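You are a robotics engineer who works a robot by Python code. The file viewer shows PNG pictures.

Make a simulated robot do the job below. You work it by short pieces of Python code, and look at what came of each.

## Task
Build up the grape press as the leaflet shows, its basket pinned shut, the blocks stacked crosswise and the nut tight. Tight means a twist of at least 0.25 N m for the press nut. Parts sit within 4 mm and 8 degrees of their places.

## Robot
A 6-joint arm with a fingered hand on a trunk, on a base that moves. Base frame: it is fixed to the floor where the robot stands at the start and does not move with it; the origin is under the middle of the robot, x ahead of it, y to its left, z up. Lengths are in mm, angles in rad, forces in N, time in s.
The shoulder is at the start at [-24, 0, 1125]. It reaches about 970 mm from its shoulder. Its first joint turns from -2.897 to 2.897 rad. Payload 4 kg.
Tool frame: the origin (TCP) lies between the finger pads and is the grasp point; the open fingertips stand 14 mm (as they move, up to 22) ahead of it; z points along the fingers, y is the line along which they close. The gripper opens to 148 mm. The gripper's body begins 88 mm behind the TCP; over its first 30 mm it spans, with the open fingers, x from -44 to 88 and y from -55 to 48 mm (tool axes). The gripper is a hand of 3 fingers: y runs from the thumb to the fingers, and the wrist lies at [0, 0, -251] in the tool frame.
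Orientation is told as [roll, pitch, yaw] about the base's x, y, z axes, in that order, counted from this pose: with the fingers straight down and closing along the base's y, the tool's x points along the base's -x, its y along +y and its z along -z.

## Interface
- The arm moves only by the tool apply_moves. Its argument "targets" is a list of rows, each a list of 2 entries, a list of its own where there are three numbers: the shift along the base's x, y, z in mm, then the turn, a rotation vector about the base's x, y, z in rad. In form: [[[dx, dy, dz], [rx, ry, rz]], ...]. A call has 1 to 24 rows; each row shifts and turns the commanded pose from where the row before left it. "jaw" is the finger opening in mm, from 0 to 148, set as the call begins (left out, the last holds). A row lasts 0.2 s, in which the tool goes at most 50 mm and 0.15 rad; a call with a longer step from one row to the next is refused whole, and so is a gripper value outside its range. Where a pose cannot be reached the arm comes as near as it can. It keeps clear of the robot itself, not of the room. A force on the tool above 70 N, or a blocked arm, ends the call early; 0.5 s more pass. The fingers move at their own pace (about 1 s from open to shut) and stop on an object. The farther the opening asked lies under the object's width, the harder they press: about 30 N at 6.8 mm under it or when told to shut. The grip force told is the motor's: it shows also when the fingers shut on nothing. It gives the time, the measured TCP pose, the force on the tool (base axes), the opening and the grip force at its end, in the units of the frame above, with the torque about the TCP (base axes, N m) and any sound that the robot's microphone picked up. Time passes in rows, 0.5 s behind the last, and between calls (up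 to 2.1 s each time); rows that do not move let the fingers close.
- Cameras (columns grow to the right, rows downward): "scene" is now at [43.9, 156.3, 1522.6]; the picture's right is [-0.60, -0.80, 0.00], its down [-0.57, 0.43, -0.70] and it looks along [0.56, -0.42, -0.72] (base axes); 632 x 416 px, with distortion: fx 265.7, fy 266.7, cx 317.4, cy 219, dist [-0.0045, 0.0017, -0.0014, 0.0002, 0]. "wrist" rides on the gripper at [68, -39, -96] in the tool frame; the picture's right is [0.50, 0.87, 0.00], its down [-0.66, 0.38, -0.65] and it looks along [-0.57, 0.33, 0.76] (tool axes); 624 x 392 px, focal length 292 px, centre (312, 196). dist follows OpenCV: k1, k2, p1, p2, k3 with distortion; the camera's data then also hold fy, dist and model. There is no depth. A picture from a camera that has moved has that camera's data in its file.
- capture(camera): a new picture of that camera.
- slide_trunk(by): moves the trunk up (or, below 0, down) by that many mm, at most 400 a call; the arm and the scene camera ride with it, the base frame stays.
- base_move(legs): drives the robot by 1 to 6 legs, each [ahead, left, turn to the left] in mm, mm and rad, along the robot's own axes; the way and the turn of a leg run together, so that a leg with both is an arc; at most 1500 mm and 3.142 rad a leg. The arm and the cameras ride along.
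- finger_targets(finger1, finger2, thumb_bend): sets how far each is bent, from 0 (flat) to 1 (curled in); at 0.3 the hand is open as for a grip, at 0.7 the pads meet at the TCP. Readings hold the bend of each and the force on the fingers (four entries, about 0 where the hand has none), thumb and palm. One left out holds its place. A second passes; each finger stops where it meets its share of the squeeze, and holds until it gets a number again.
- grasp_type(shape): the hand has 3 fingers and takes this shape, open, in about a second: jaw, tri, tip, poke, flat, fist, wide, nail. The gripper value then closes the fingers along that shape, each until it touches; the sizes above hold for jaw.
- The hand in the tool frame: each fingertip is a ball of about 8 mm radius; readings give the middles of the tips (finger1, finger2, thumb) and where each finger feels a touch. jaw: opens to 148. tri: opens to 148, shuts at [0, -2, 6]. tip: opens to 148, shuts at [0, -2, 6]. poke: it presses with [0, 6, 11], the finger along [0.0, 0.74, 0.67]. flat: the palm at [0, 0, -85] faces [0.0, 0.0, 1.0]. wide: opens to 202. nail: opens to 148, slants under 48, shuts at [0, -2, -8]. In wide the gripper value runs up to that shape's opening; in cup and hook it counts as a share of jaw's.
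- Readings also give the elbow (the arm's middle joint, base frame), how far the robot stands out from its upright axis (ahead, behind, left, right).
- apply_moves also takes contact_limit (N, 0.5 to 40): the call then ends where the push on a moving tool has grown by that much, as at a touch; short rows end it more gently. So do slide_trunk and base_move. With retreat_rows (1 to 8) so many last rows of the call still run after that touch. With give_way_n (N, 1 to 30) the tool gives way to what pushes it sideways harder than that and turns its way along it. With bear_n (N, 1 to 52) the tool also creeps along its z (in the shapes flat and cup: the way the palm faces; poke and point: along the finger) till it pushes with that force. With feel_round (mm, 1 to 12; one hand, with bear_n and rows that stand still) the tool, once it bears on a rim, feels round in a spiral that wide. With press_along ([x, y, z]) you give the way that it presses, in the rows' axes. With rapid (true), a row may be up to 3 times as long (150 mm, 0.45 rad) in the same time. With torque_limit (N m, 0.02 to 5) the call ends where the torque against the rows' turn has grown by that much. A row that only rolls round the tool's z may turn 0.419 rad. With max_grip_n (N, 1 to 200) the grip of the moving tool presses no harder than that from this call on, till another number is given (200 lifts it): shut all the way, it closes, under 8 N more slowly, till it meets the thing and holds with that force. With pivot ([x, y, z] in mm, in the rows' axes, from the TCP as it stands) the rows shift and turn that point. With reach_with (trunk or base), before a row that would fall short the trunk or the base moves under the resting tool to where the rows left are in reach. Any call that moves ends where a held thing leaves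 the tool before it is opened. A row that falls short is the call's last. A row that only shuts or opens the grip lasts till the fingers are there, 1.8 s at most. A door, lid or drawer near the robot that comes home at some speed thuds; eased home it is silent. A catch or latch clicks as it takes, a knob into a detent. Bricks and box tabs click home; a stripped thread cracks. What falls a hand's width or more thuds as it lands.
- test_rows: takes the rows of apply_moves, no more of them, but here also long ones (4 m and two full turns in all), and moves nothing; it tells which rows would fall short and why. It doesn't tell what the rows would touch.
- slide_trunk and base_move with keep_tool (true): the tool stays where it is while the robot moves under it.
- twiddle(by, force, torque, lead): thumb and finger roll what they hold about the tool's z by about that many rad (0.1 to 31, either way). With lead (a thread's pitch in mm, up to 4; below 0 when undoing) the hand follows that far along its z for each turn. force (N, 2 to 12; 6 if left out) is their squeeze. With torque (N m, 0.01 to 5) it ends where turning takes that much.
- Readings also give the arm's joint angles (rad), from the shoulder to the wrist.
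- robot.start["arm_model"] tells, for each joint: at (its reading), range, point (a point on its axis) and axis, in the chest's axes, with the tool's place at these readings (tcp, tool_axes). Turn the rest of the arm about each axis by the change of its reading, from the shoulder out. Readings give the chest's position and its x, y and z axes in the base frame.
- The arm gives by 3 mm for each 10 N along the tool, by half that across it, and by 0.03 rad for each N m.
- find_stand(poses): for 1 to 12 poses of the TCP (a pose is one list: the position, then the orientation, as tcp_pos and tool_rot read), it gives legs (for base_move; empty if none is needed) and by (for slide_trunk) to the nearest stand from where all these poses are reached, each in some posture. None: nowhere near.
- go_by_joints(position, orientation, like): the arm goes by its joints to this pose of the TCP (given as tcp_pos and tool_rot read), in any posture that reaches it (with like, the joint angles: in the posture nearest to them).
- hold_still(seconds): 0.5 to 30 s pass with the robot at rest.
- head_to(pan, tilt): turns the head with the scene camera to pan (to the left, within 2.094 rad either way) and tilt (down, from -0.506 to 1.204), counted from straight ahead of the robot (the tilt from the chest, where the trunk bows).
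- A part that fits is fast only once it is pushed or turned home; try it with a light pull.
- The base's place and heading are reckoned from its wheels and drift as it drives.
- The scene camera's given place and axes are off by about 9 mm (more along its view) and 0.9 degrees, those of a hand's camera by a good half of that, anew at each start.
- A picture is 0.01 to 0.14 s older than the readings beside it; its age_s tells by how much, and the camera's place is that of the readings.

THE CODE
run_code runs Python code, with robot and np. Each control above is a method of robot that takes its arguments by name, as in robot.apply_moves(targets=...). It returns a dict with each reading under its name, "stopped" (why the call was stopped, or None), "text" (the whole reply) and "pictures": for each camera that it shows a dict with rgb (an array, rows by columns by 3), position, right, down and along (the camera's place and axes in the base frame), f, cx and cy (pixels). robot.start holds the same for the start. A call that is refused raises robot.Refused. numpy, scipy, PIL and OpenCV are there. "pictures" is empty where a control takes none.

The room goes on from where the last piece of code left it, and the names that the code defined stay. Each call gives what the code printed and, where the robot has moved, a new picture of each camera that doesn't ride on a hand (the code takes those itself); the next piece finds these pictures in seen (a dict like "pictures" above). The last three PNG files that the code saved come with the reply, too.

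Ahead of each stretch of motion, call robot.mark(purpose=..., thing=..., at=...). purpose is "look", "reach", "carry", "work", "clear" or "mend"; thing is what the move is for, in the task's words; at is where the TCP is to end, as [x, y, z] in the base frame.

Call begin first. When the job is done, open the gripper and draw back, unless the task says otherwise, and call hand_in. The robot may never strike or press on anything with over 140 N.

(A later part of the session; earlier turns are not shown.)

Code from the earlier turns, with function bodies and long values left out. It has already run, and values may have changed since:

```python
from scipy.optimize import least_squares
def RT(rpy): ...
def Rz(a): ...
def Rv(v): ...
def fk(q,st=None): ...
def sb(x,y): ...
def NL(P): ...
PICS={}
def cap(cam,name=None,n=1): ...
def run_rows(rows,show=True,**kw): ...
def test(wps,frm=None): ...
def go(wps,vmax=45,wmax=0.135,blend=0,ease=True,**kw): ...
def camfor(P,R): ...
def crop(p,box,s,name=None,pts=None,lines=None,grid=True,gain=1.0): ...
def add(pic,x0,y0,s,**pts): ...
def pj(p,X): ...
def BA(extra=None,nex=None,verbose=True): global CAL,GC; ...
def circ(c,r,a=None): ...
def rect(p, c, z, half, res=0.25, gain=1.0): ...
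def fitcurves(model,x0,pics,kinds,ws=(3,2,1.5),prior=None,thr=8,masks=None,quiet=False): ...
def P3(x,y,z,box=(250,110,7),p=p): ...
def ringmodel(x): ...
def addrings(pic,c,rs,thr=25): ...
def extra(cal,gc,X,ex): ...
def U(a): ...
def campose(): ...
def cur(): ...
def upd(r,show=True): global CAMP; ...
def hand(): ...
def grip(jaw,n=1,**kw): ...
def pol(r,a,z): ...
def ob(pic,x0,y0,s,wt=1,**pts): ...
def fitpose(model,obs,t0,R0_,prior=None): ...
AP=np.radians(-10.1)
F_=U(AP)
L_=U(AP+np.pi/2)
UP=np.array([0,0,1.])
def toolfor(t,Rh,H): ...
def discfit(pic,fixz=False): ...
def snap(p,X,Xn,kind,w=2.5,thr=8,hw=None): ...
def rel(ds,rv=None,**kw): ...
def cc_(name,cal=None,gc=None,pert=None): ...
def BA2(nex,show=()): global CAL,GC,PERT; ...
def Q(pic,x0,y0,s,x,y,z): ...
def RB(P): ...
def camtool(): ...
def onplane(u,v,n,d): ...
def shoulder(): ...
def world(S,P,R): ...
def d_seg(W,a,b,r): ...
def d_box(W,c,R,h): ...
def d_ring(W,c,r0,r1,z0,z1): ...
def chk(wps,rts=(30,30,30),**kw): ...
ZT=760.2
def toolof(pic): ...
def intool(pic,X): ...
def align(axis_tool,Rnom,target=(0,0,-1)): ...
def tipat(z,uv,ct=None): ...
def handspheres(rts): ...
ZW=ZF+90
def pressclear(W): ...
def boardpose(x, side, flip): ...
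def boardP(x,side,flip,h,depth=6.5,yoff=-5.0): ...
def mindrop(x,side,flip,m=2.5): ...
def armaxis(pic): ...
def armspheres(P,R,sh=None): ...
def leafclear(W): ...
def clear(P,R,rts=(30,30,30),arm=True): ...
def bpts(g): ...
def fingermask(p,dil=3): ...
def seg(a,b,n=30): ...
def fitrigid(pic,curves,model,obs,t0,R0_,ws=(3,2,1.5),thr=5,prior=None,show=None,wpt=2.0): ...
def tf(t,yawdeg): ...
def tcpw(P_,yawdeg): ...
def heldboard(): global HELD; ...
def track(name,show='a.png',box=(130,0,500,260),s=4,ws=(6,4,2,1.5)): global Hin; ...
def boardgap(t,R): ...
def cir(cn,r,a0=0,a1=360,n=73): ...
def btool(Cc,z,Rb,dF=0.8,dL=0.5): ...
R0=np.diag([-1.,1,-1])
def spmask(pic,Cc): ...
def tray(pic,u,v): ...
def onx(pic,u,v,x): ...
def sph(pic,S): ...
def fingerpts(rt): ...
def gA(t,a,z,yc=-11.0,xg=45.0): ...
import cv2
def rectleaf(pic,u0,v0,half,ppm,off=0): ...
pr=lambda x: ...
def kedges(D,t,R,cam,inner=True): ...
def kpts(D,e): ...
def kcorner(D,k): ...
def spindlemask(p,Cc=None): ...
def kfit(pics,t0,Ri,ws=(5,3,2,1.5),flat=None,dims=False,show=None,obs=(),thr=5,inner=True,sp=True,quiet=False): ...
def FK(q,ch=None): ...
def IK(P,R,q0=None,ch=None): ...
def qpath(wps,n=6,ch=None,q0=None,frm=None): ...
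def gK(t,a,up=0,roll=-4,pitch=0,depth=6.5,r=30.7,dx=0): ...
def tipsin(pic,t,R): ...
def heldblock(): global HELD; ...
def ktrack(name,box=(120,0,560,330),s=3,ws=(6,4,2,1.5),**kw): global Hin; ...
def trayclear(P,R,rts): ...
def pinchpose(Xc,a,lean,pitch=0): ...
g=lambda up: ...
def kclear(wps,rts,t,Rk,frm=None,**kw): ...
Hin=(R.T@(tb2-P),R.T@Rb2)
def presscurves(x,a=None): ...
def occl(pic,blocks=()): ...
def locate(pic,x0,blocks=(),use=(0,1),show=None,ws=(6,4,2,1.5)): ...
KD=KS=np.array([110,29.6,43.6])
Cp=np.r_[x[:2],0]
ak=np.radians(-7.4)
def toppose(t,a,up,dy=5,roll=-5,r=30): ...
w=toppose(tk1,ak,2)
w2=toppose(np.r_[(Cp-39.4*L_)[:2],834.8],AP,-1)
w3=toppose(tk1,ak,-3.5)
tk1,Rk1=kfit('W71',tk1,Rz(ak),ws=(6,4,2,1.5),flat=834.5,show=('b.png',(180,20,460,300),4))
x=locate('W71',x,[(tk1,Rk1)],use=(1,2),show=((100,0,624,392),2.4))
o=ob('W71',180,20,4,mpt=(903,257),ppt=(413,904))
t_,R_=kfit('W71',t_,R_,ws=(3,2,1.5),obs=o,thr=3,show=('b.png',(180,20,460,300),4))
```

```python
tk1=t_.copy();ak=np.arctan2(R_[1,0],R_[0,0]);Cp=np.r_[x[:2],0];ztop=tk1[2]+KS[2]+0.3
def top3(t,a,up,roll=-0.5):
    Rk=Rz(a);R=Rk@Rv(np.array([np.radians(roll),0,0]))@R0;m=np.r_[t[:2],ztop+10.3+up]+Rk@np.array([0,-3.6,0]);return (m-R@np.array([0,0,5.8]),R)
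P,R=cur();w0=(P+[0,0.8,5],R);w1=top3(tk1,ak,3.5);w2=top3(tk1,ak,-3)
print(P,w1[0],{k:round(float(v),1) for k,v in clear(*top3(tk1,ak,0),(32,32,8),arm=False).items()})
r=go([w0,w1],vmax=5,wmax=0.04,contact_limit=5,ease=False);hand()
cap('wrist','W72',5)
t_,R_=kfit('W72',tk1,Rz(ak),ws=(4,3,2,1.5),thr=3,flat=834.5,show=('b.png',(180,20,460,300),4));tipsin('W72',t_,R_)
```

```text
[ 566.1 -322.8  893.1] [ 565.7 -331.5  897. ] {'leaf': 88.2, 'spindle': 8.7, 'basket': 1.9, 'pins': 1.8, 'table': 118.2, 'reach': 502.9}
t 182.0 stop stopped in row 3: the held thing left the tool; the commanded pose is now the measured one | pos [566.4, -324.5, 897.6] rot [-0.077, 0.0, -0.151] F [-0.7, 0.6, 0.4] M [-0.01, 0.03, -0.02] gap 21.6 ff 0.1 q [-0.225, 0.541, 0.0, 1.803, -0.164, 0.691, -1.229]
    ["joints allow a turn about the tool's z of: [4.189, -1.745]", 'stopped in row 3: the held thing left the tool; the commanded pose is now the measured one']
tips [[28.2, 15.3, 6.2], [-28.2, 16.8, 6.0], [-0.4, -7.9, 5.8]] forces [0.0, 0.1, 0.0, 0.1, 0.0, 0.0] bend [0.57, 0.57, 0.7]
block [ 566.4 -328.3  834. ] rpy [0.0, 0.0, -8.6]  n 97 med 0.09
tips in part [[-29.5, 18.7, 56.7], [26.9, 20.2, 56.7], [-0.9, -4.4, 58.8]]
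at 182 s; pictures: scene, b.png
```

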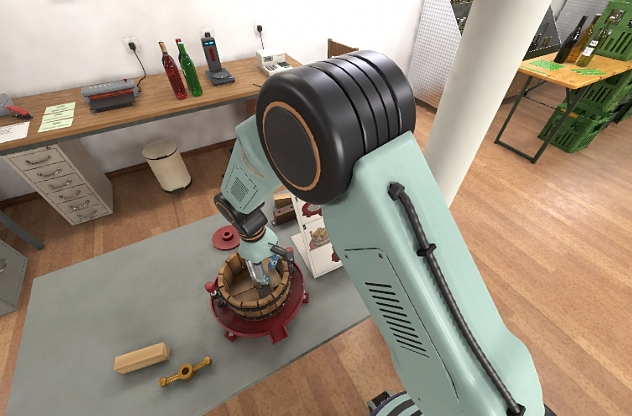

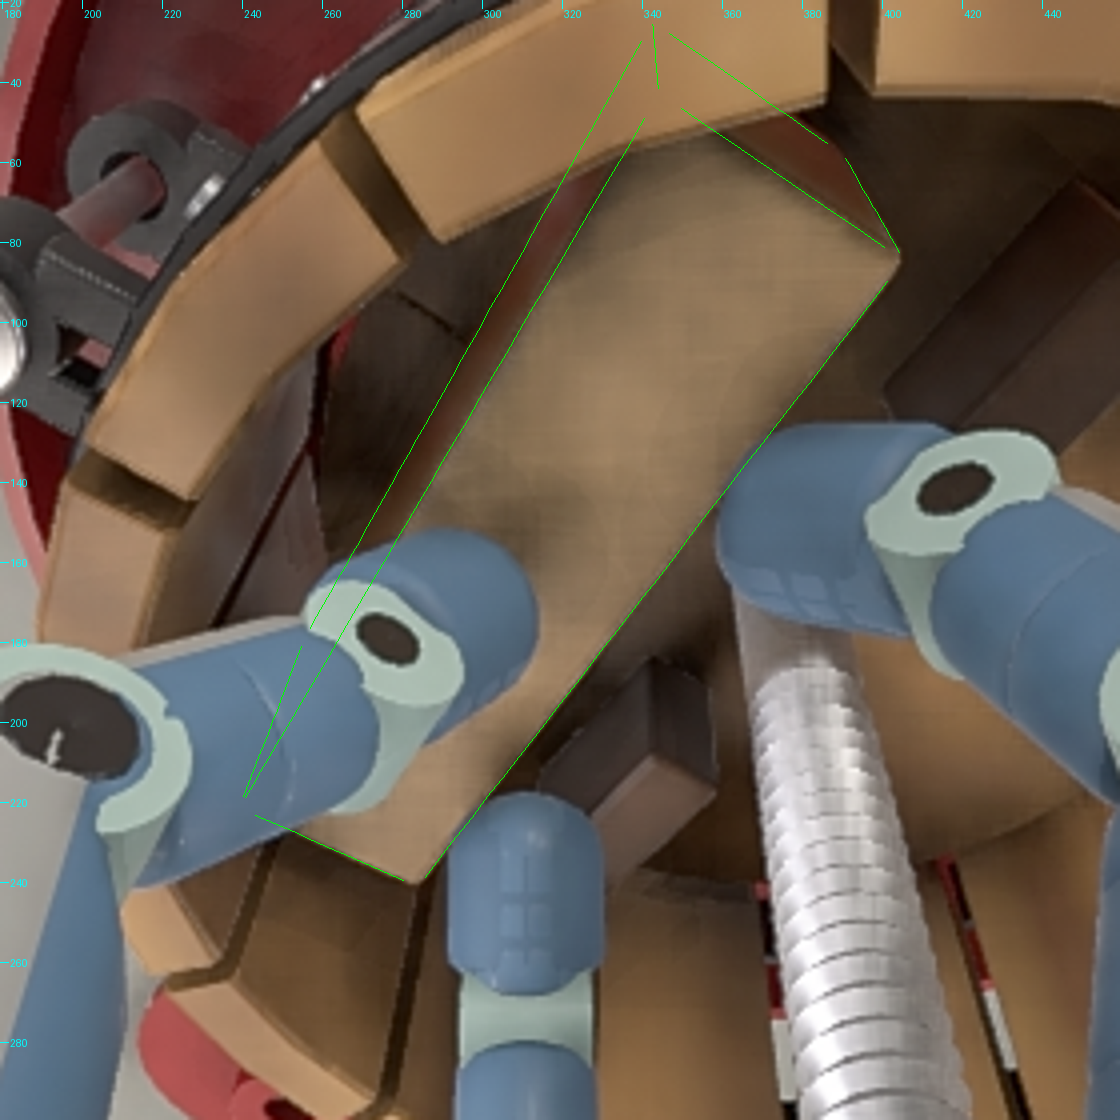

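```python
tk1=t_.copy();ak=np.arctan2(R_[1,0],R_[0,0]);ztop=tk1[2]+KS[2]
w1=top3(tk1+0.6*L_,ak,3.2,roll=-1.5);w2=top3(tk1+0.6*L_,ak,-4.0,roll=-1.5)
r=go([w1,w2],vmax=3,wmax=0.04,contact_limit=3.5,ease=False);hand()
cap('wrist','W73',5)
t_,R_=kfit('W73',tk1,Rz(ak),ws=(4,3,2,1.5),thr=3,flat=834.5,show=('b.png',(180,20,460,300),4));tipsin('W73',t_,R_)
x=locate('W73',x,[(t_,R_)],use=(1,2),show=((100,0,624,392),2.4))
print('block rel',((t_-np.r_[x[:2],0])@np.c_[F_,L_,UP]).round(1))
```

```text
t 183.5 stop stopped in row 5: the force on the tool changed by as much as was asked; the commanded pose now lies on the row's line, as far along as the tool got | pos [566.5, -330.9, 894.4] rot [-0.024, -0.002, -0.152] F [-0.8, -0.2, 3.6] M [0.1, 0.06, -0.03] gap 20.9 ff 1.5 q [-0.185, 0.538, 0.0, 1.813, -0.077, 0.663, -1.333]
    ['touch: [[26.1, 18.3, 16.4], -, -]', "joints allow a turn about the tool's z of: [4.363, -1.571]", "stopped in row 5: the force on the tool changed by as much as was asked; the commanded pose now lies on the row's line, as far along as the tool got"]
tips [[26.6, 16.4, 6.8], [-27.3, 16.7, 6.0], [-0.4, -7.9, 5.8]] forces [3.6, 0.1, 0.0, 0.1, 0.0, 0.0] bend [0.57, 0.57, 0.7]
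block [ 566.5 -327.7  834.7] rpy [-0.0, 0.0, -8.71]  n 82 med 0.19
tips in part [[-26.6, 13.7, 54.2], [27.3, 14.1, 55.1], [0.4, -10.5, 55.8]]
fit [570.6, -282.99, 0.38] n 68 med 0.25
block rel [  3.8 -44.7 834.7]
at 184 s; pictures: scene, b.png, a.png
```

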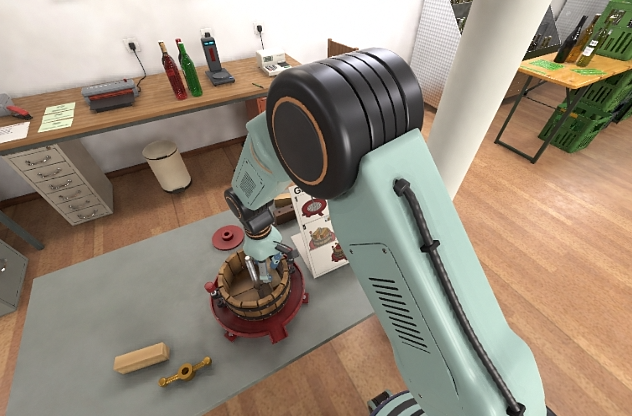

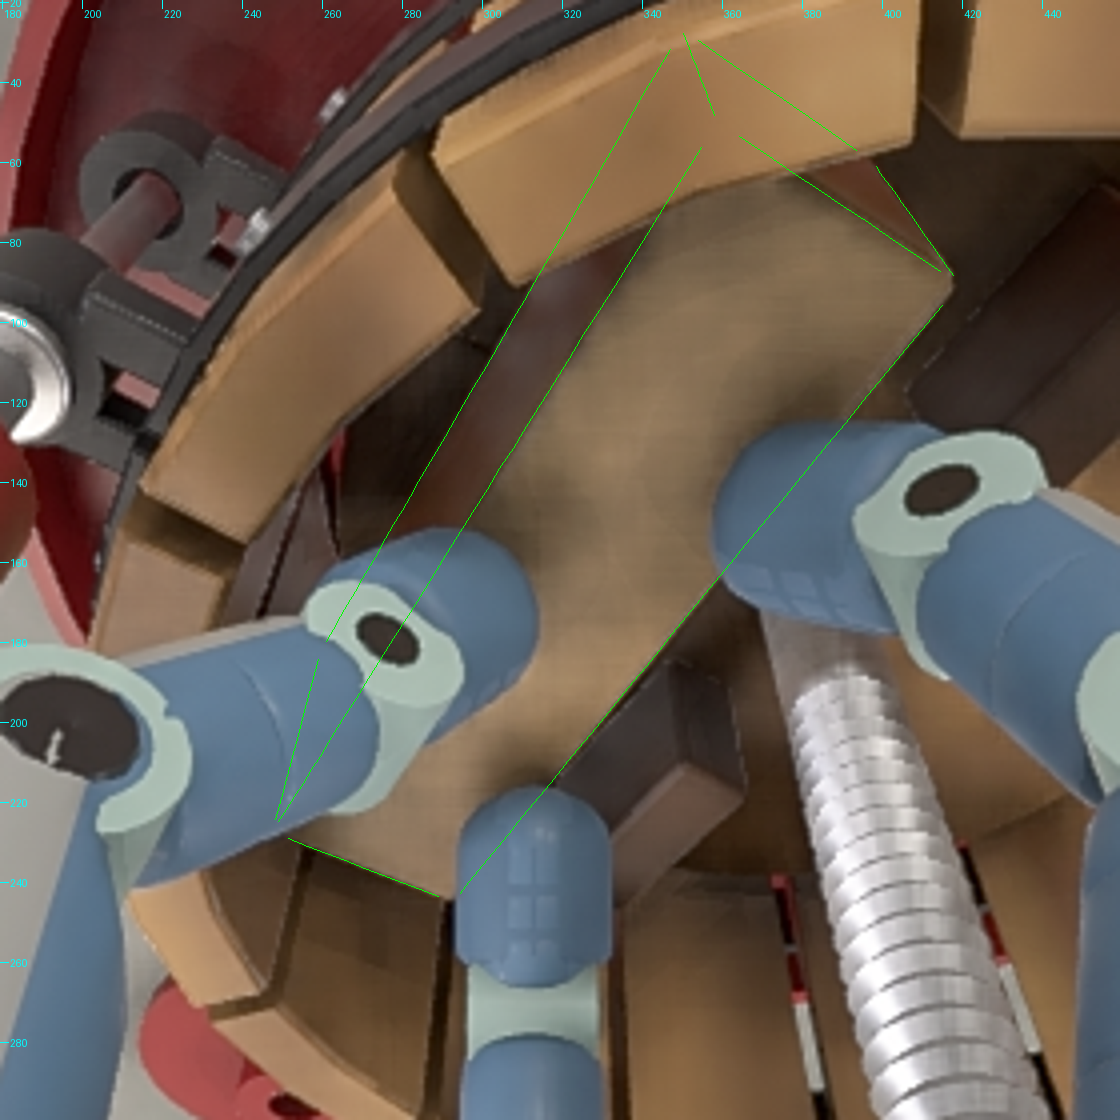

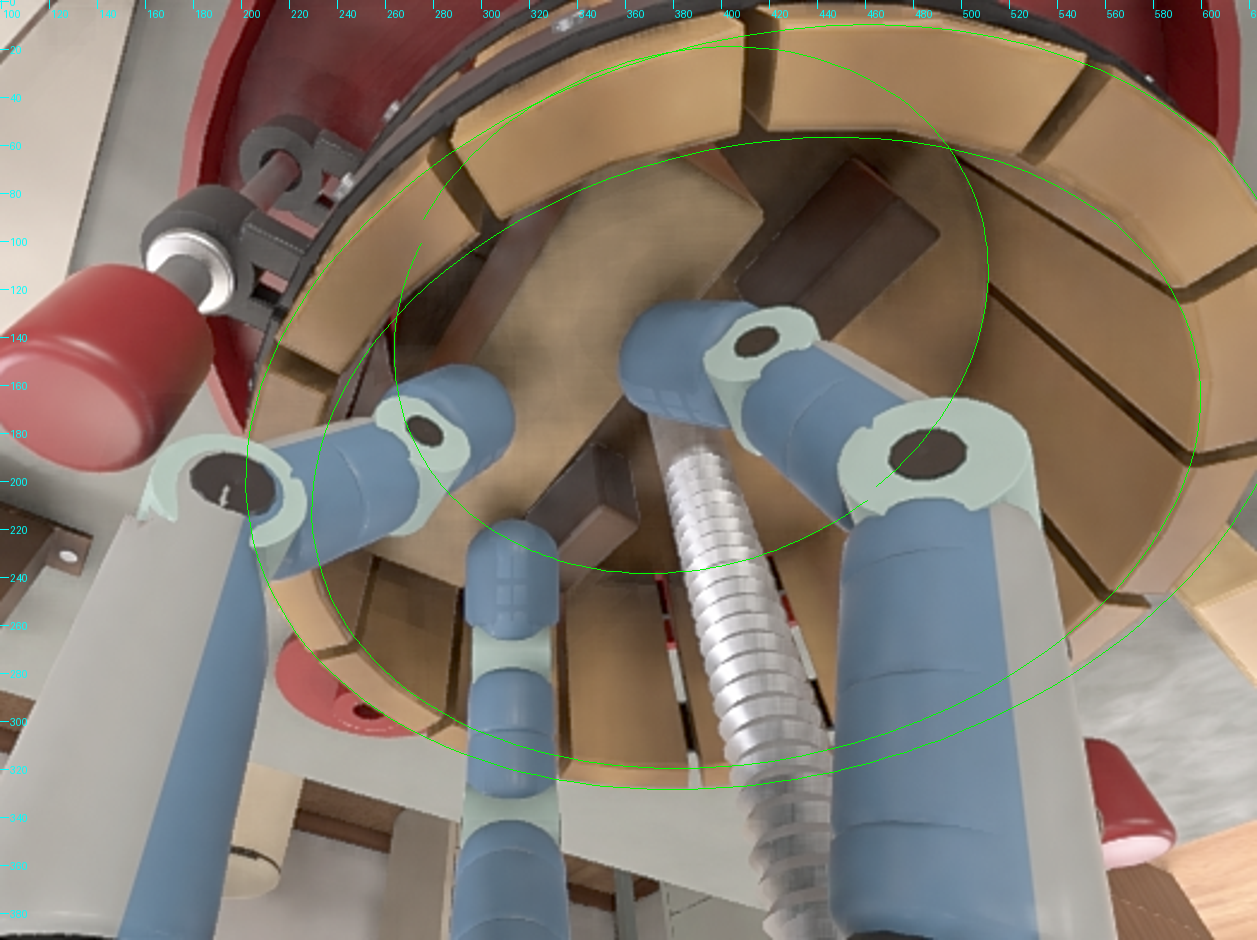

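```python
r=upd(robot.finger_targets(finger1=0.47,finger2=0.47));hand()
r=rel([-1.0*UP,-1.0*UP,-0.8*UP],contact_limit=2.5);hand()
cap('wrist','W74',5)
t_,R_=kfit('W74',t_,R_,ws=(5,3,2,1.5),thr=3,flat=834.5,show=('b.png',(180,20,460,300),4));tipsin('W74',t_,R_)
x=locate('W74',x,[(t_,R_)],use=(1,2))
print('block rel',((t_-np.r_[x[:2],0])@np.c_[F_,L_,UP]).round(1))
```

```text
t 184.8 stop None | pos [565.2, -330.8, 894.5] rot [-0.025, -0.001, -0.152] F [0.9, -0.8, -0.9] M [-0.03, 0.02, -0.04] gap 41.3 ff 0.0 q [-0.187, 0.539, 0.0, 1.815, -0.082, 0.66, -1.33]
    ['mean force: [0.45, -0.2, 1.68]']
tips [[45.1, 26.7, 6.8], [-44.2, 26.5, 6.0], [-0.4, -7.9, 5.8]] forces [0.1, 0.0, 0.0, 0.0, 0.1, 0.0] bend [0.46, 0.47, 0.7]
t 186.0 stop stopped in row 3: the force on the tool changed by as much as was asked; the commanded pose now lies on the row's line, as far along as the tool got | pos [565.2, -330.8, 894.8] rot [-0.025, -0.001, -0.152] F [-0.4, -0.4, 2.5] M [0.0, 0.03, 0.05] gap 40.3 ff 0.9 q [-0.187, 0.539, 0.0, 1.815, -0.084, 0.66, -1.328]
    ['touch: [-, -, [1.2, -10.1, 15.7]]', "joints allow a turn about the tool's z of: [4.363, -1.571]", "stopped in row 3: the force on the tool changed by as much as was asked; the commanded pose now lies on the row's line, as far along as the tool got"]
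tips [[43.8, 25.6, 6.1], [-44.2, 26.5, 6.0], [-0.4, -7.9, 5.8]] forces [0.0, 0.0, 0.1, 0.1, 1.7, 0.1] bend [0.47, 0.47, 0.7]
block [ 566.4 -326.7  832.8] rpy [0.0, 0.0, -8.43]  n 98 med 0.19
tips in part [[-43.1, 22.2, 53.7], [44.9, 22.7, 53.8], [0.9, -11.5, 54.9]]
fit [570.08, -282.98, -0.98] n 65 med 0.41
block rel [  4.  -43.7 832.8]
at 186 s; pictures: scene, b.png
```

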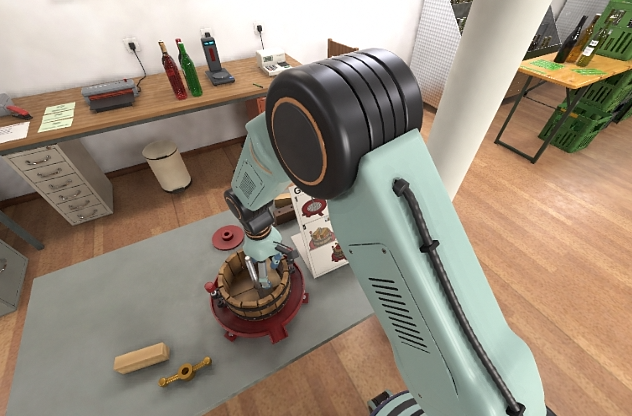

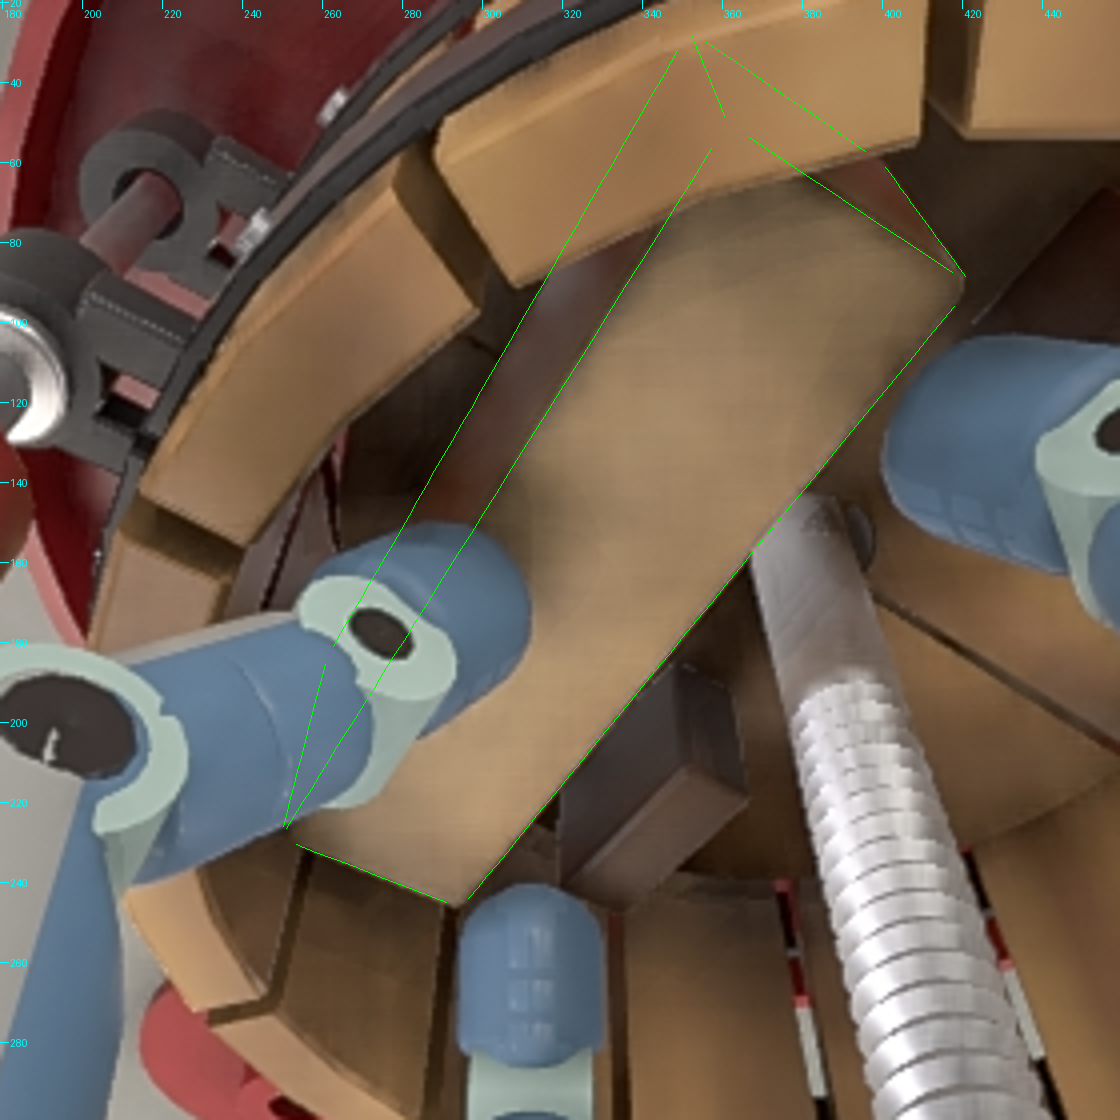

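```python
d=-3.4*F_+5.2*L_
r=rel([d*0.25-0.5*UP,d*0.25,d*0.25,d*0.25],contact_limit=8);hand()
cap('wrist','W75',5)
t0=t_+d*0.8
t_,R_=kfit('W75',t0,R_,ws=(6,4,3,2,1.5),thr=3,show=('b.png',(180,20,460,300),4));tipsin('W75',t_,R_)
x=locate('W75',x,[(t_,R_)],use=(1,2),show=((100,0,624,392),2.4))
print('block rel',((t_-np.r_[x[:2],0])@np.c_[F_,L_,UP]).round(1),'top',((t_+R_@[0,0,43.6]-np.r_[x[:2],0])@np.c_[F_,L_,UP]).round(1))
```

```text
t 187.4 stop None | pos [562.9, -325.9, 894.3] rot [-0.025, -0.001, -0.152] F [0.3, -1.1, -0.5] M [0.03, 0.0, 0.01] gap 40.7 ff 0.0 q [-0.197, 0.538, 0.0, 1.824, -0.086, 0.654, -1.316]
    ["joints allow a turn about the tool's z of: [4.189, -1.571]"]
tips [[43.8, 25.6, 6.1], [-44.2, 26.5, 6.0], [-0.1, -9.3, 4.0]] forces [0.0, 0.0, 0.0, 0.0, 0.0, 0.1] bend [0.47, 0.47, 0.68]
block [ 564.1 -321.8  833.4] rpy [-0.33, 0.1, -8.39]  n 87 med 0.11
tips in part [[-44.1, 20.3, 52.6], [43.9, 20.8, 53.0], [-0.3, -14.7, 55.6]]
fit [568.75, -285.5, 0.06] n 66 med 0.38
block rel [  1.8 -36.5 833.4] top [  1.9 -36.3 877. ]
at 187 s; pictures: scene, b.png, a.png
```

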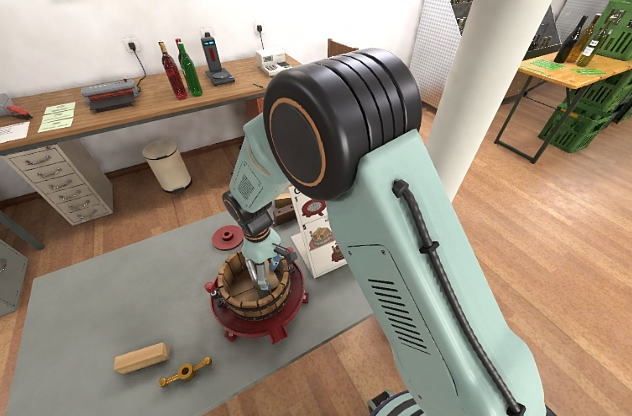

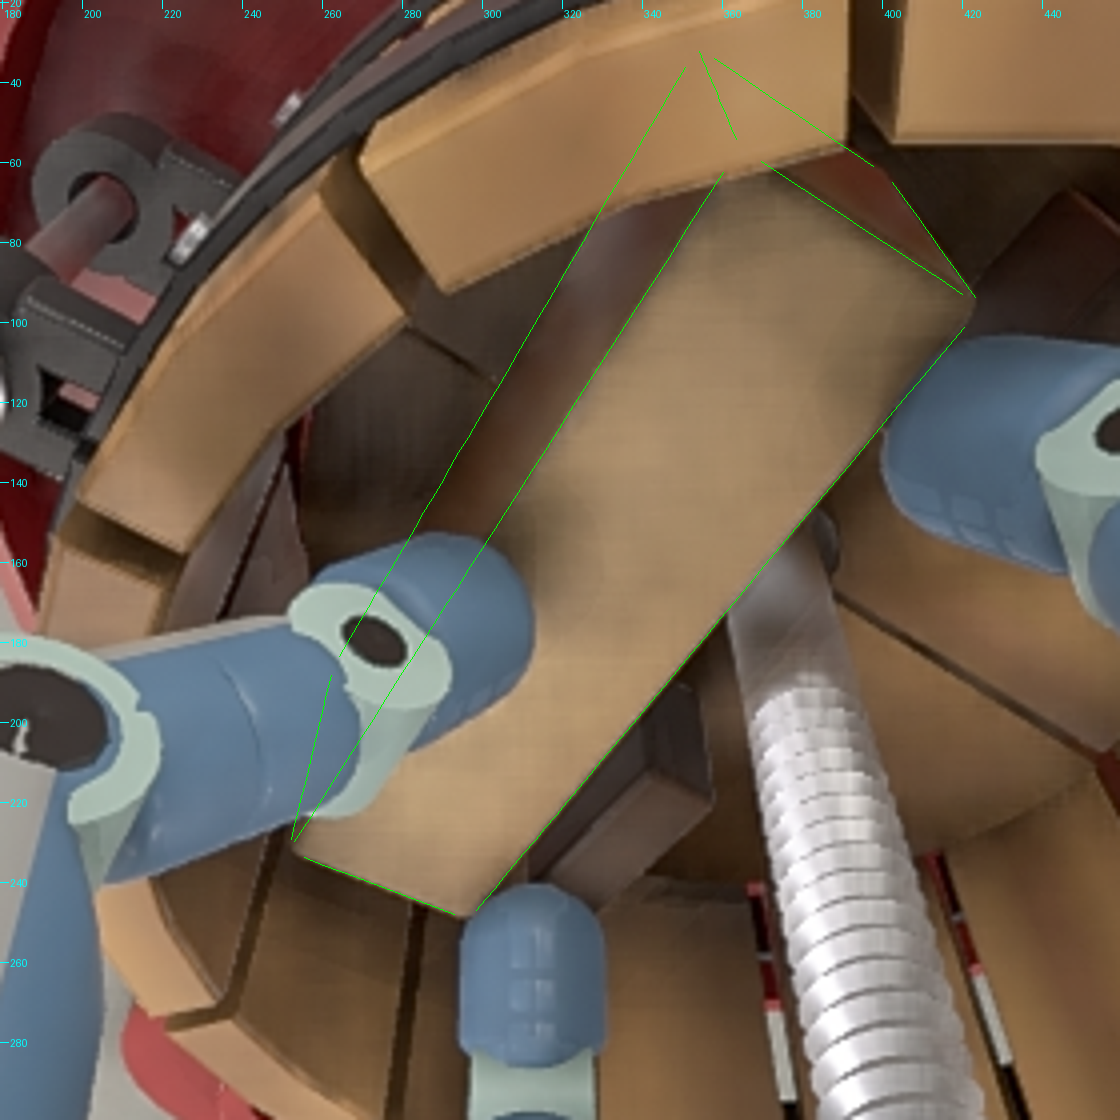

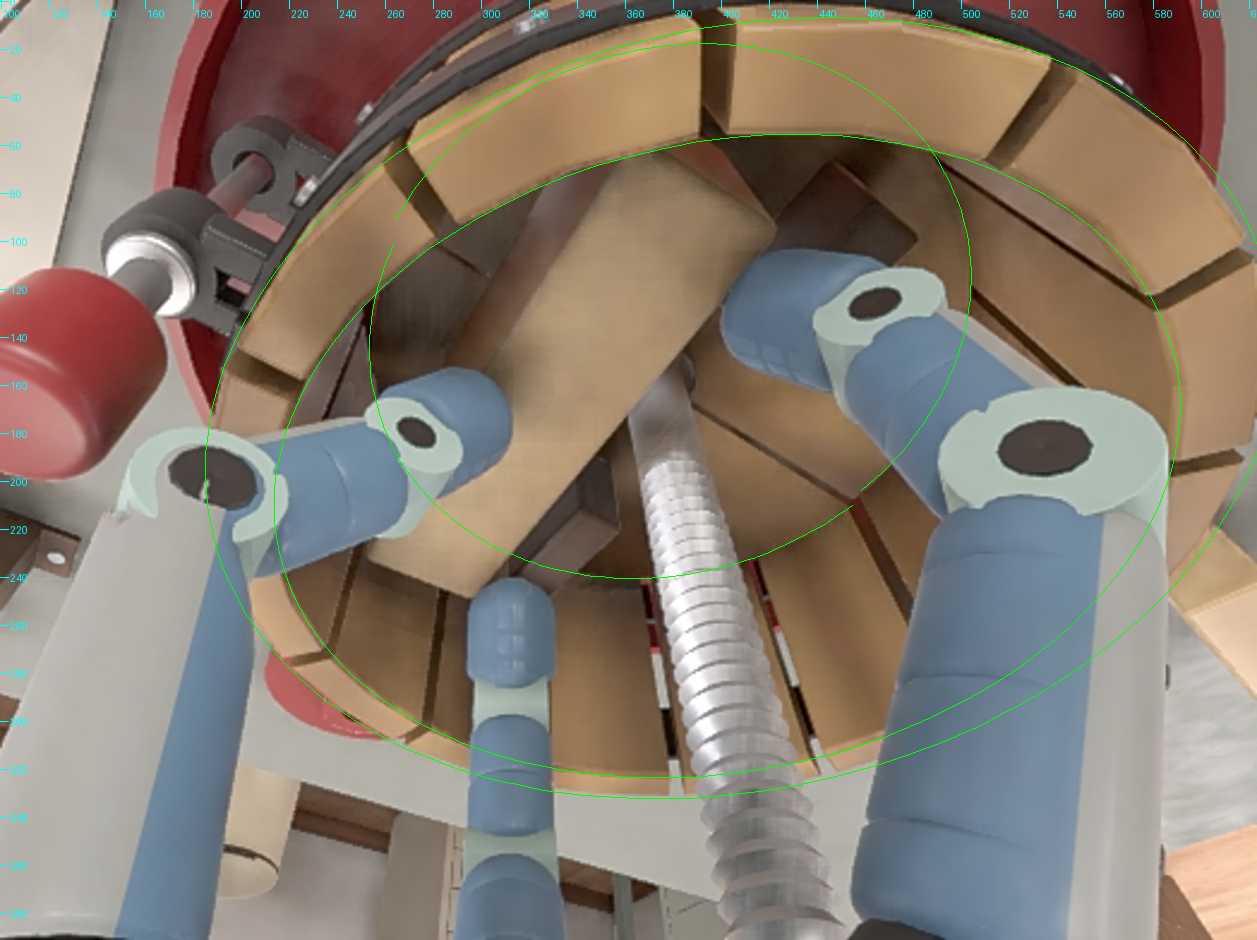

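```python
def sil(c,cam,r,z0,z1,n=40):
    d=(c-cam)[:2];D=np.linalg.norm(d);d/=D;nrm=np.array([-d[1],d[0]]);out=[]
    for s in(-1,1):
        q=c[:2]+s*r*np.sqrt(1-(r/D)**2)*nrm-d*r*r/D;out.append(np.c_[np.full(n,q[0]),np.full(n,q[1]),np.linspace(z0,z1,n)])
    return out
def multi(pics,X0,G0,blocks,ws=(3,2,1.5),fixG=False,show=None):
    ps=[cc_(k) for k in pics];ms=[occl(k,b) for k,b in zip(pics,blocks)];n=len(pics);A_=np.linspace
    def curves(x,i):
        c=np.array([x[3*i],x[3*i+1],x[3*i+2]]);g=x[3*n:]
        cs=[(circ(c+970*UP,5.45),1),(circ(c+g[0]*F_+g[1]*L_+834.5*UP,76.2,AP+A_(np.pi/2+.03,1.5*np.pi-.03,90)),1),(circ(c+g[2]*F_+g[3]*L_+834.5*UP,76.2,AP+A_(-np.pi/2+.03,np.pi/2-.03,90)),1),(circ(c+g[5]*UP,g[4],A_(0,2*np.pi,300)),2)]
        return cs+[(s,3) for s in sil(c,np.array(ps[i]['position']),g[6],838+c[2],866+c[2],14)]+[(s,3) for s in sil(c,np.array(ps[i]['position']),g[7],872+c[2],950+c[2],50)]
    x=np.r_[np.ravel(X0),G0]
    for w_ in ws:
        D=[]
        for i,p in enumerate(ps):
            for j,(cv,k) in enumerate(curves(x,i)):
                o=snap(p,cv,None,'e',w_,4)
                if not len(o): continue
                iu,iv=o[:,1].round().astype(int).clip(0,623),o[:,2].round().astype(int).clip(0,391);ok=~ms[i][iv,iu]
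                cam=np.array(p['position']);X=cv[o[:,0].astype(int)];c=x[3*i:3*i+2]
                if j in(1,2): # seen through the basket's mouth
                    q=cam+(X-cam)*((900-cam[2])/(X[:,2]-cam[2]))[:,None];ok&=np.hypot(*(q[:,:2]-c).T)<76;ok&=~spindlemask(p,c)[iv,iu]
                if j==3:
                    ts=A_(0,1,20)[:,None,None];q=X+ts*(cam+(X-cam)*((901-cam[2])/(X[:,2]-cam[2]))[:,None]-X);ok&=np.hypot(q[...,0]-c[0],q[...,1]-c[1]).min(0)>101
                    im=p['rgb'].astype(int);red=cv2.dilate(((im[...,0]-im[...,1])>35).astype(np.uint8)&((im[...,1]-im[...,2])<14).astype(np.uint8),np.ones((5,5),np.uint8))>0;ok&=red[iv,iu]
                if ok.sum(): D.append((i,j,o[ok]))
        def f(x):
            cs=[curves(x,i) for i in range(n)]
            r=np.concatenate([((pj(ps[i],cs[i][j][0][o[:,0].astype(int)])-o[:,1:3])*o[:,3:5]).sum(1) for i,j,o in D]);r=np.sign(r)*0.5*np.sqrt(np.log1p((r/0.5)**2))
            return np.r_[r,x[2:3*n:3]*0.3,(x[3*n:]-G0)*(50 if fixG else np.array([1,1,1,1,.05,.05,.3,.3]))]
        s=least_squares(f,x);x=s.x
    print([(pics[i],x[3*i:3*i+3].round(2).tolist(),{j:len(o) for ii,j,o in D if ii==i}) for i in range(n)],x[3*n:].round(2).tolist(),np.median(abs(s.fun)).round(2))
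    if show is not None: crop(ps[show],(100,0,624,392),2.4,'a.png',gain=1.4,lines=[pj(ps[show],cv) for cv,k in curves(x,show) if ((cv-ps[show]['position'])@ps[show]['along']).min()>8])
    return x[:3*n].reshape(n,3),x[3*n:]
def heldat(nm):
    P,R=toolof(nm);return (P+R@Hin[0],R@Hin[1])
b70=(np.array([567.4,-320.5,834.8]),Rz(np.radians(-7.4)));b74=(np.array([566.4,-326.7,832.8]),Rz(np.radians(-8.43)));b75=(t_,R_)
X,G=multi(['W68','W70','W74','W75'],[[571.1,-283.5,0.3],[570.6,-283.4,0.3],[570.1,-283,-1],[569.3,-284.8,-0.5]],np.array([-1.8,-1.2,-0.8,1.0,136.5,818,8,8]),[[heldat('W68')],[b70],[b74],[b75]],ws=(5,3,2,1.5),show=3)
for b,xx in zip((b70,b74,b75),X[1:]): print(((b[0]-xx)@np.c_[F_,L_,UP]).round(1))
```

```text
[('W68', [570.38, -283.98, 1.02], {0: 104, 1: 30, 2: 17, 3: 18, 6: 23, 7: 18}), ('W70', [570.36, -284.24, 2.05], {1: 19, 2: 28, 3: 13, 4: 11, 5: 6, 6: 48, 7: 47}), ('W74', [570.47, -283.38, 0.02], {1: 12, 2: 21, 3: 17, 4: 13, 5: 14, 6: 47, 7: 44}), ('W75', [569.3, -285.09, 0.42], {1: 14, 2: 17, 3: 16, 4: 6, 5: 14, 6: 46, 7: 47})] [-1.77, -1.4, -2.09, 0.42, 131.28, 825.08, 8.0, 7.82] 0.19
[  3.4 -36.2 832.8]
[  3.6 -43.4 832.8]
[  1.4 -37.  833. ]
at 187 s; pictures: a.png
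```

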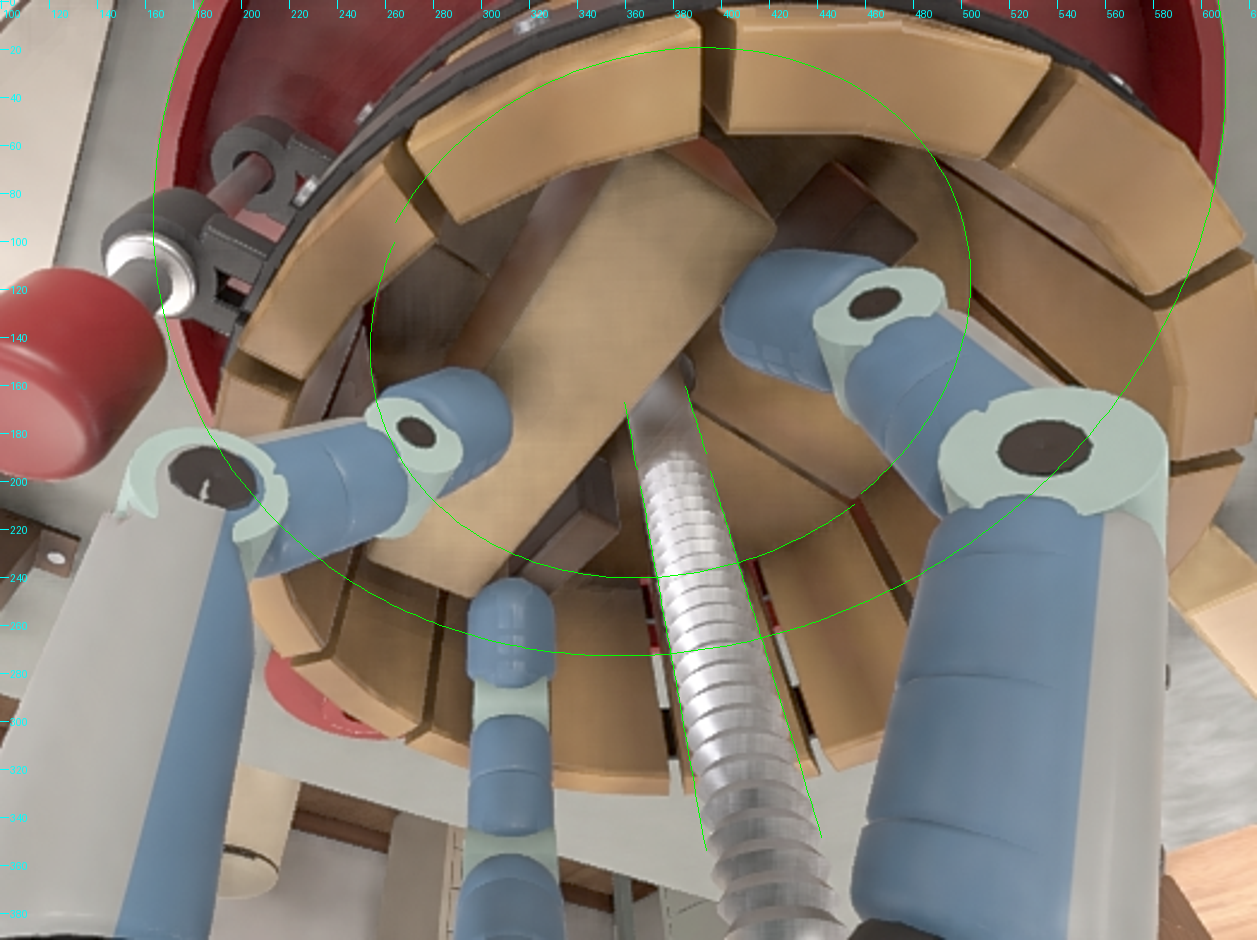

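```python
d=-0.6*F_-2.7*L_
r=rel([d*0.5,d*0.5],contact_limit=4);hand()
cap('wrist','W76',6)
t_,R_=kfit('W76',t_+d*0.7,R_,ws=(5,3,2,1.5),thr=3,flat=833.5,show=('b.png',(180,20,460,300),4));tipsin('W76',t_,R_)
X,_=multi(['W76'],[[570,-284,0.4]],G,[[(t_,R_)]],ws=(6,4,2,1.5),fixG=True,show=0)
print(((t_-X[0])@np.c_[F_,L_,UP]).round(1))
```

```text
t 188.1 stop None | pos [562.3, -327.7, 893.0] rot [-0.025, -0.001, -0.152] F [0.0, 0.2, 0.3] M [-0.02, -0.02, -0.01] gap 39.9 ff 0.7 q [-0.194, 0.536, 0.0, 1.829, -0.084, 0.651, -1.321]
    ["joints allow a turn about the tool's z of: [4.189, -1.571]"]
tips [[43.8, 25.6, 6.1], [-44.2, 26.5, 6.0], [0.5, -7.6, 5.8]] forces [0.3, 0.1, 0.1, 0.0, 0.0, 0.0] bend [0.47, 0.47, 0.7]
block [ 564.6 -321.2  833.3] rpy [0.0, -0.0, -8.33]  n 83 med 0.11
tips in part [[-45.1, 18.9, 52.4], [42.9, 19.2, 52.8], [-2.0, -14.5, 53.7]]
[('W76', [570.03, -283.95, 0.2], {1: 10, 2: 21, 3: 21, 4: 6, 5: 13, 6: 45, 7: 48})] [-1.77, -1.4, -2.09, 0.42, 131.28, 825.08, 8.0, 7.82] 0.19
[  1.2 -37.6 833.1]
at 188 s; pictures: scene, b.png, a.png
```

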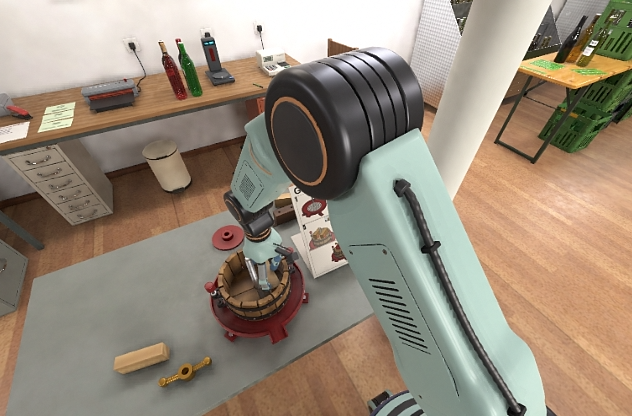

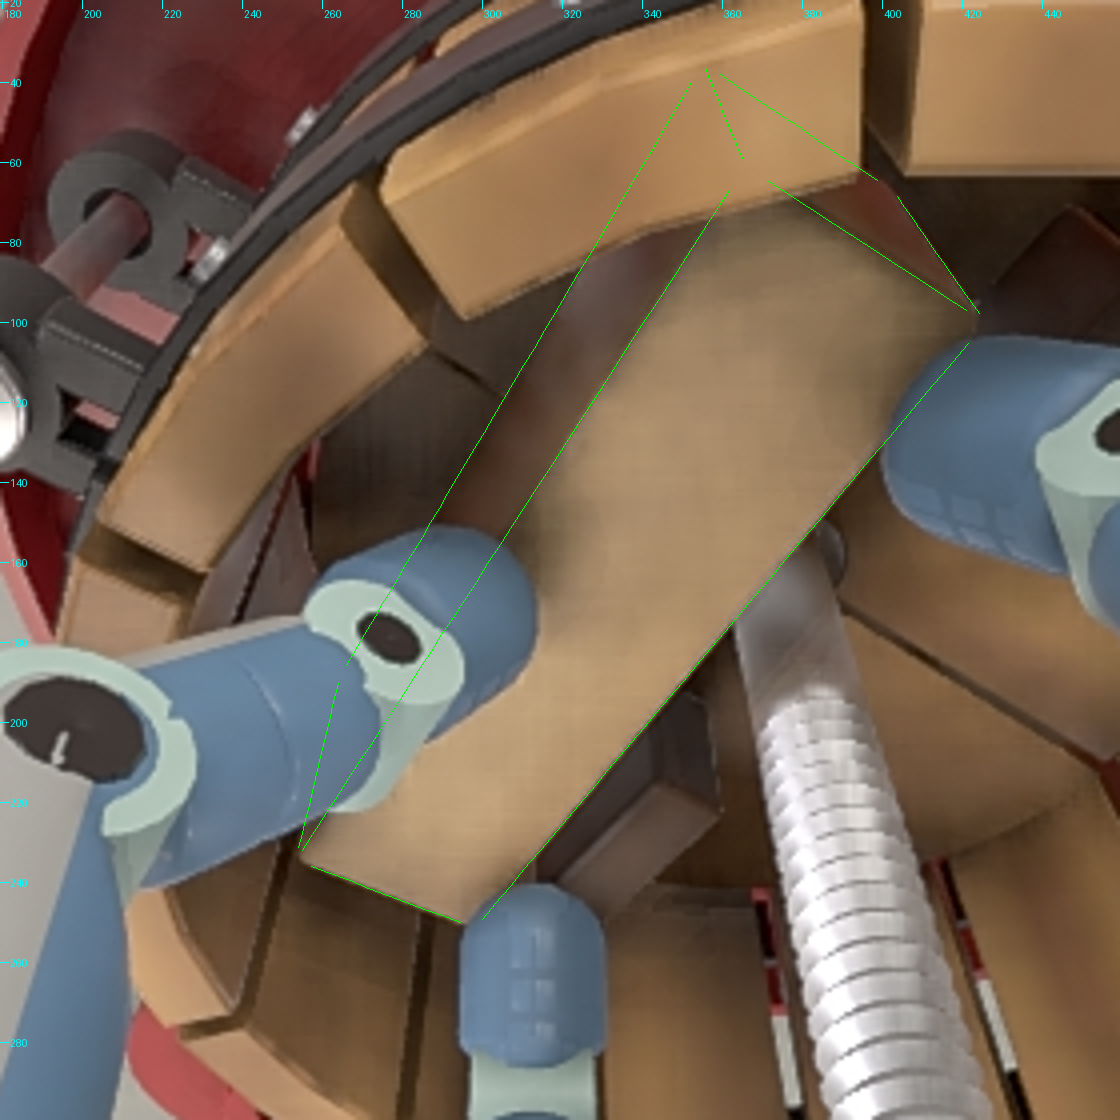

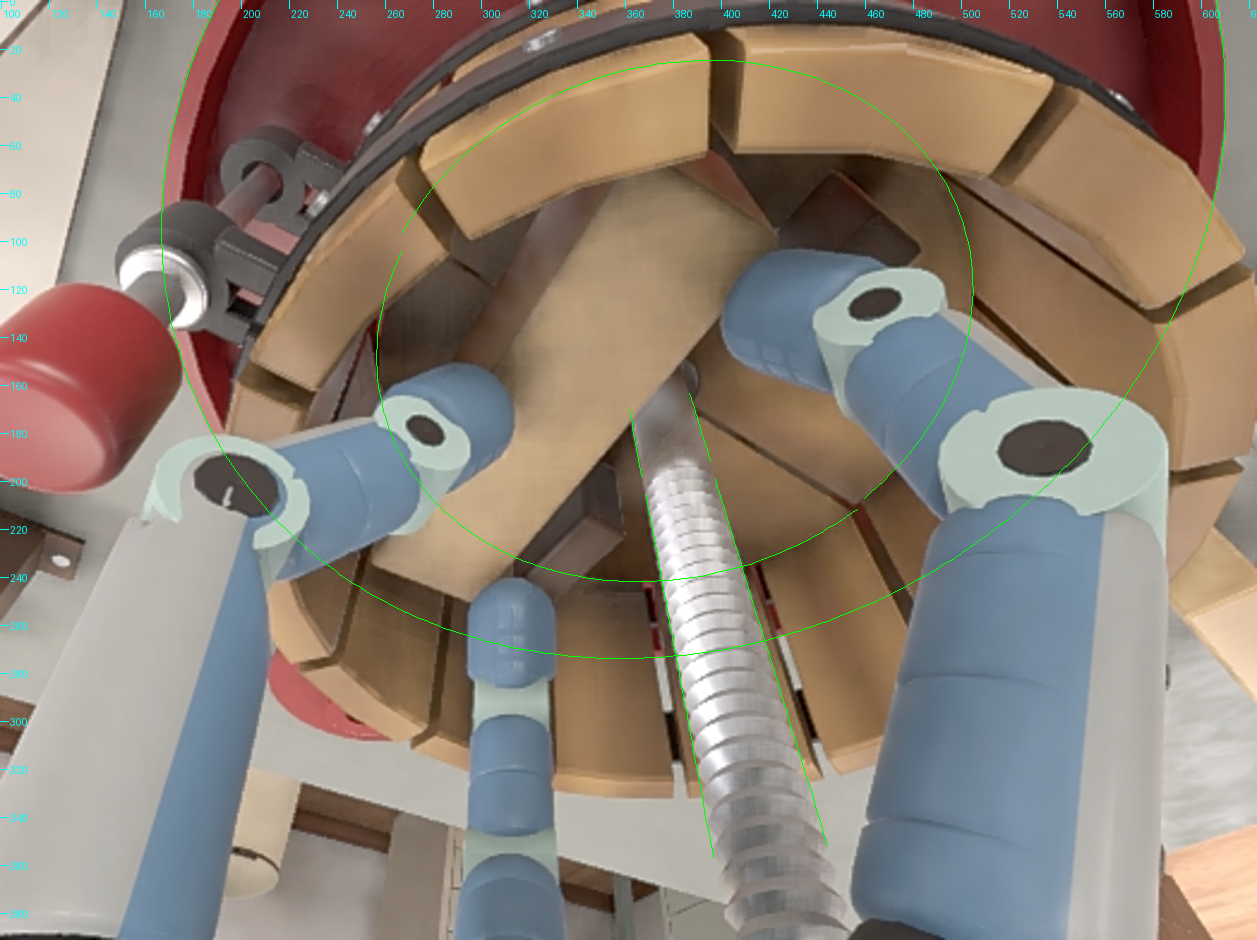

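```python
r=rel([-1.3*L_],contact_limit=4);hand()
C=np.array([570.3,-283.9,0]);CB=C+2.0*F_-0.7*L_;HELD=None
ab1=np.radians(69.8-180);tb1=np.array([607.0,39.0,ZT])
g1=lambda up:gK(tb1,ab1,up,roll=-4,pitch=0,depth=11,r=27.5)
robot.mark(purpose='reach',thing='second block',at=[float(v) for v in g1(0)[0]])
P,R=cur()
w=[(P+[0,1.5,25],R),(P+[0,3,110],RT([0,0,-0.25]))]
chk(w,(51,51,8),blend=4)
r=go(w,vmax=30,blend=4);hand()
cap('wrist','W77',6);crop(PICS['W77'],(0,0,624,392),2,'a.png')
```

```text
t 188.8 stop None | pos [562.2, -328.8, 892.7] rot [-0.024, -0.001, -0.152] F [0.0, 1.0, 0.5] M [0.01, -0.02, 0.01] gap 39.8 ff 0.1 q [-0.19, 0.536, 0.0, 1.829, -0.082, 0.651, -1.325]
    ["joints allow a turn about the tool's z of: [4.189, -1.571]"]
tips [[43.8, 25.6, 6.1], [-44.2, 26.5, 6.0], [0.5, -7.6, 5.8]] forces [0.2, 0.1, 0.0, 0.0, 0.1, 0.0] bend [0.47, 0.47, 0.7]
{'leaf': 97, 'spindle': 21, 'basket': 13, 'pins': 13, 'table': 131, 'reach': 501} max reach 515
t 190.4 stop None | pos [563.0, -326.3, 1002.7] rot [-0.007, -0.003, -0.251] F [-0.1, -0.1, -0.1] M [0.01, 0.0, 0.0] gap 40.6 ff 0.0 q [-0.194, 0.347, 0.0, 1.772, -0.044, 0.89, -1.26]
    ["joints allow a turn about the tool's z of: [4.189, -1.745]"]
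tips [[44.2, 26.1, 6.3], [-44.2, 26.5, 6.0], [0.5, -7.6, 5.8]] forces [0.0, 0.0, 0.0, 0.0, 0.0, 0.0] bend [0.47, 0.47, 0.7]
at 190 s; pictures: scene, a.png
```

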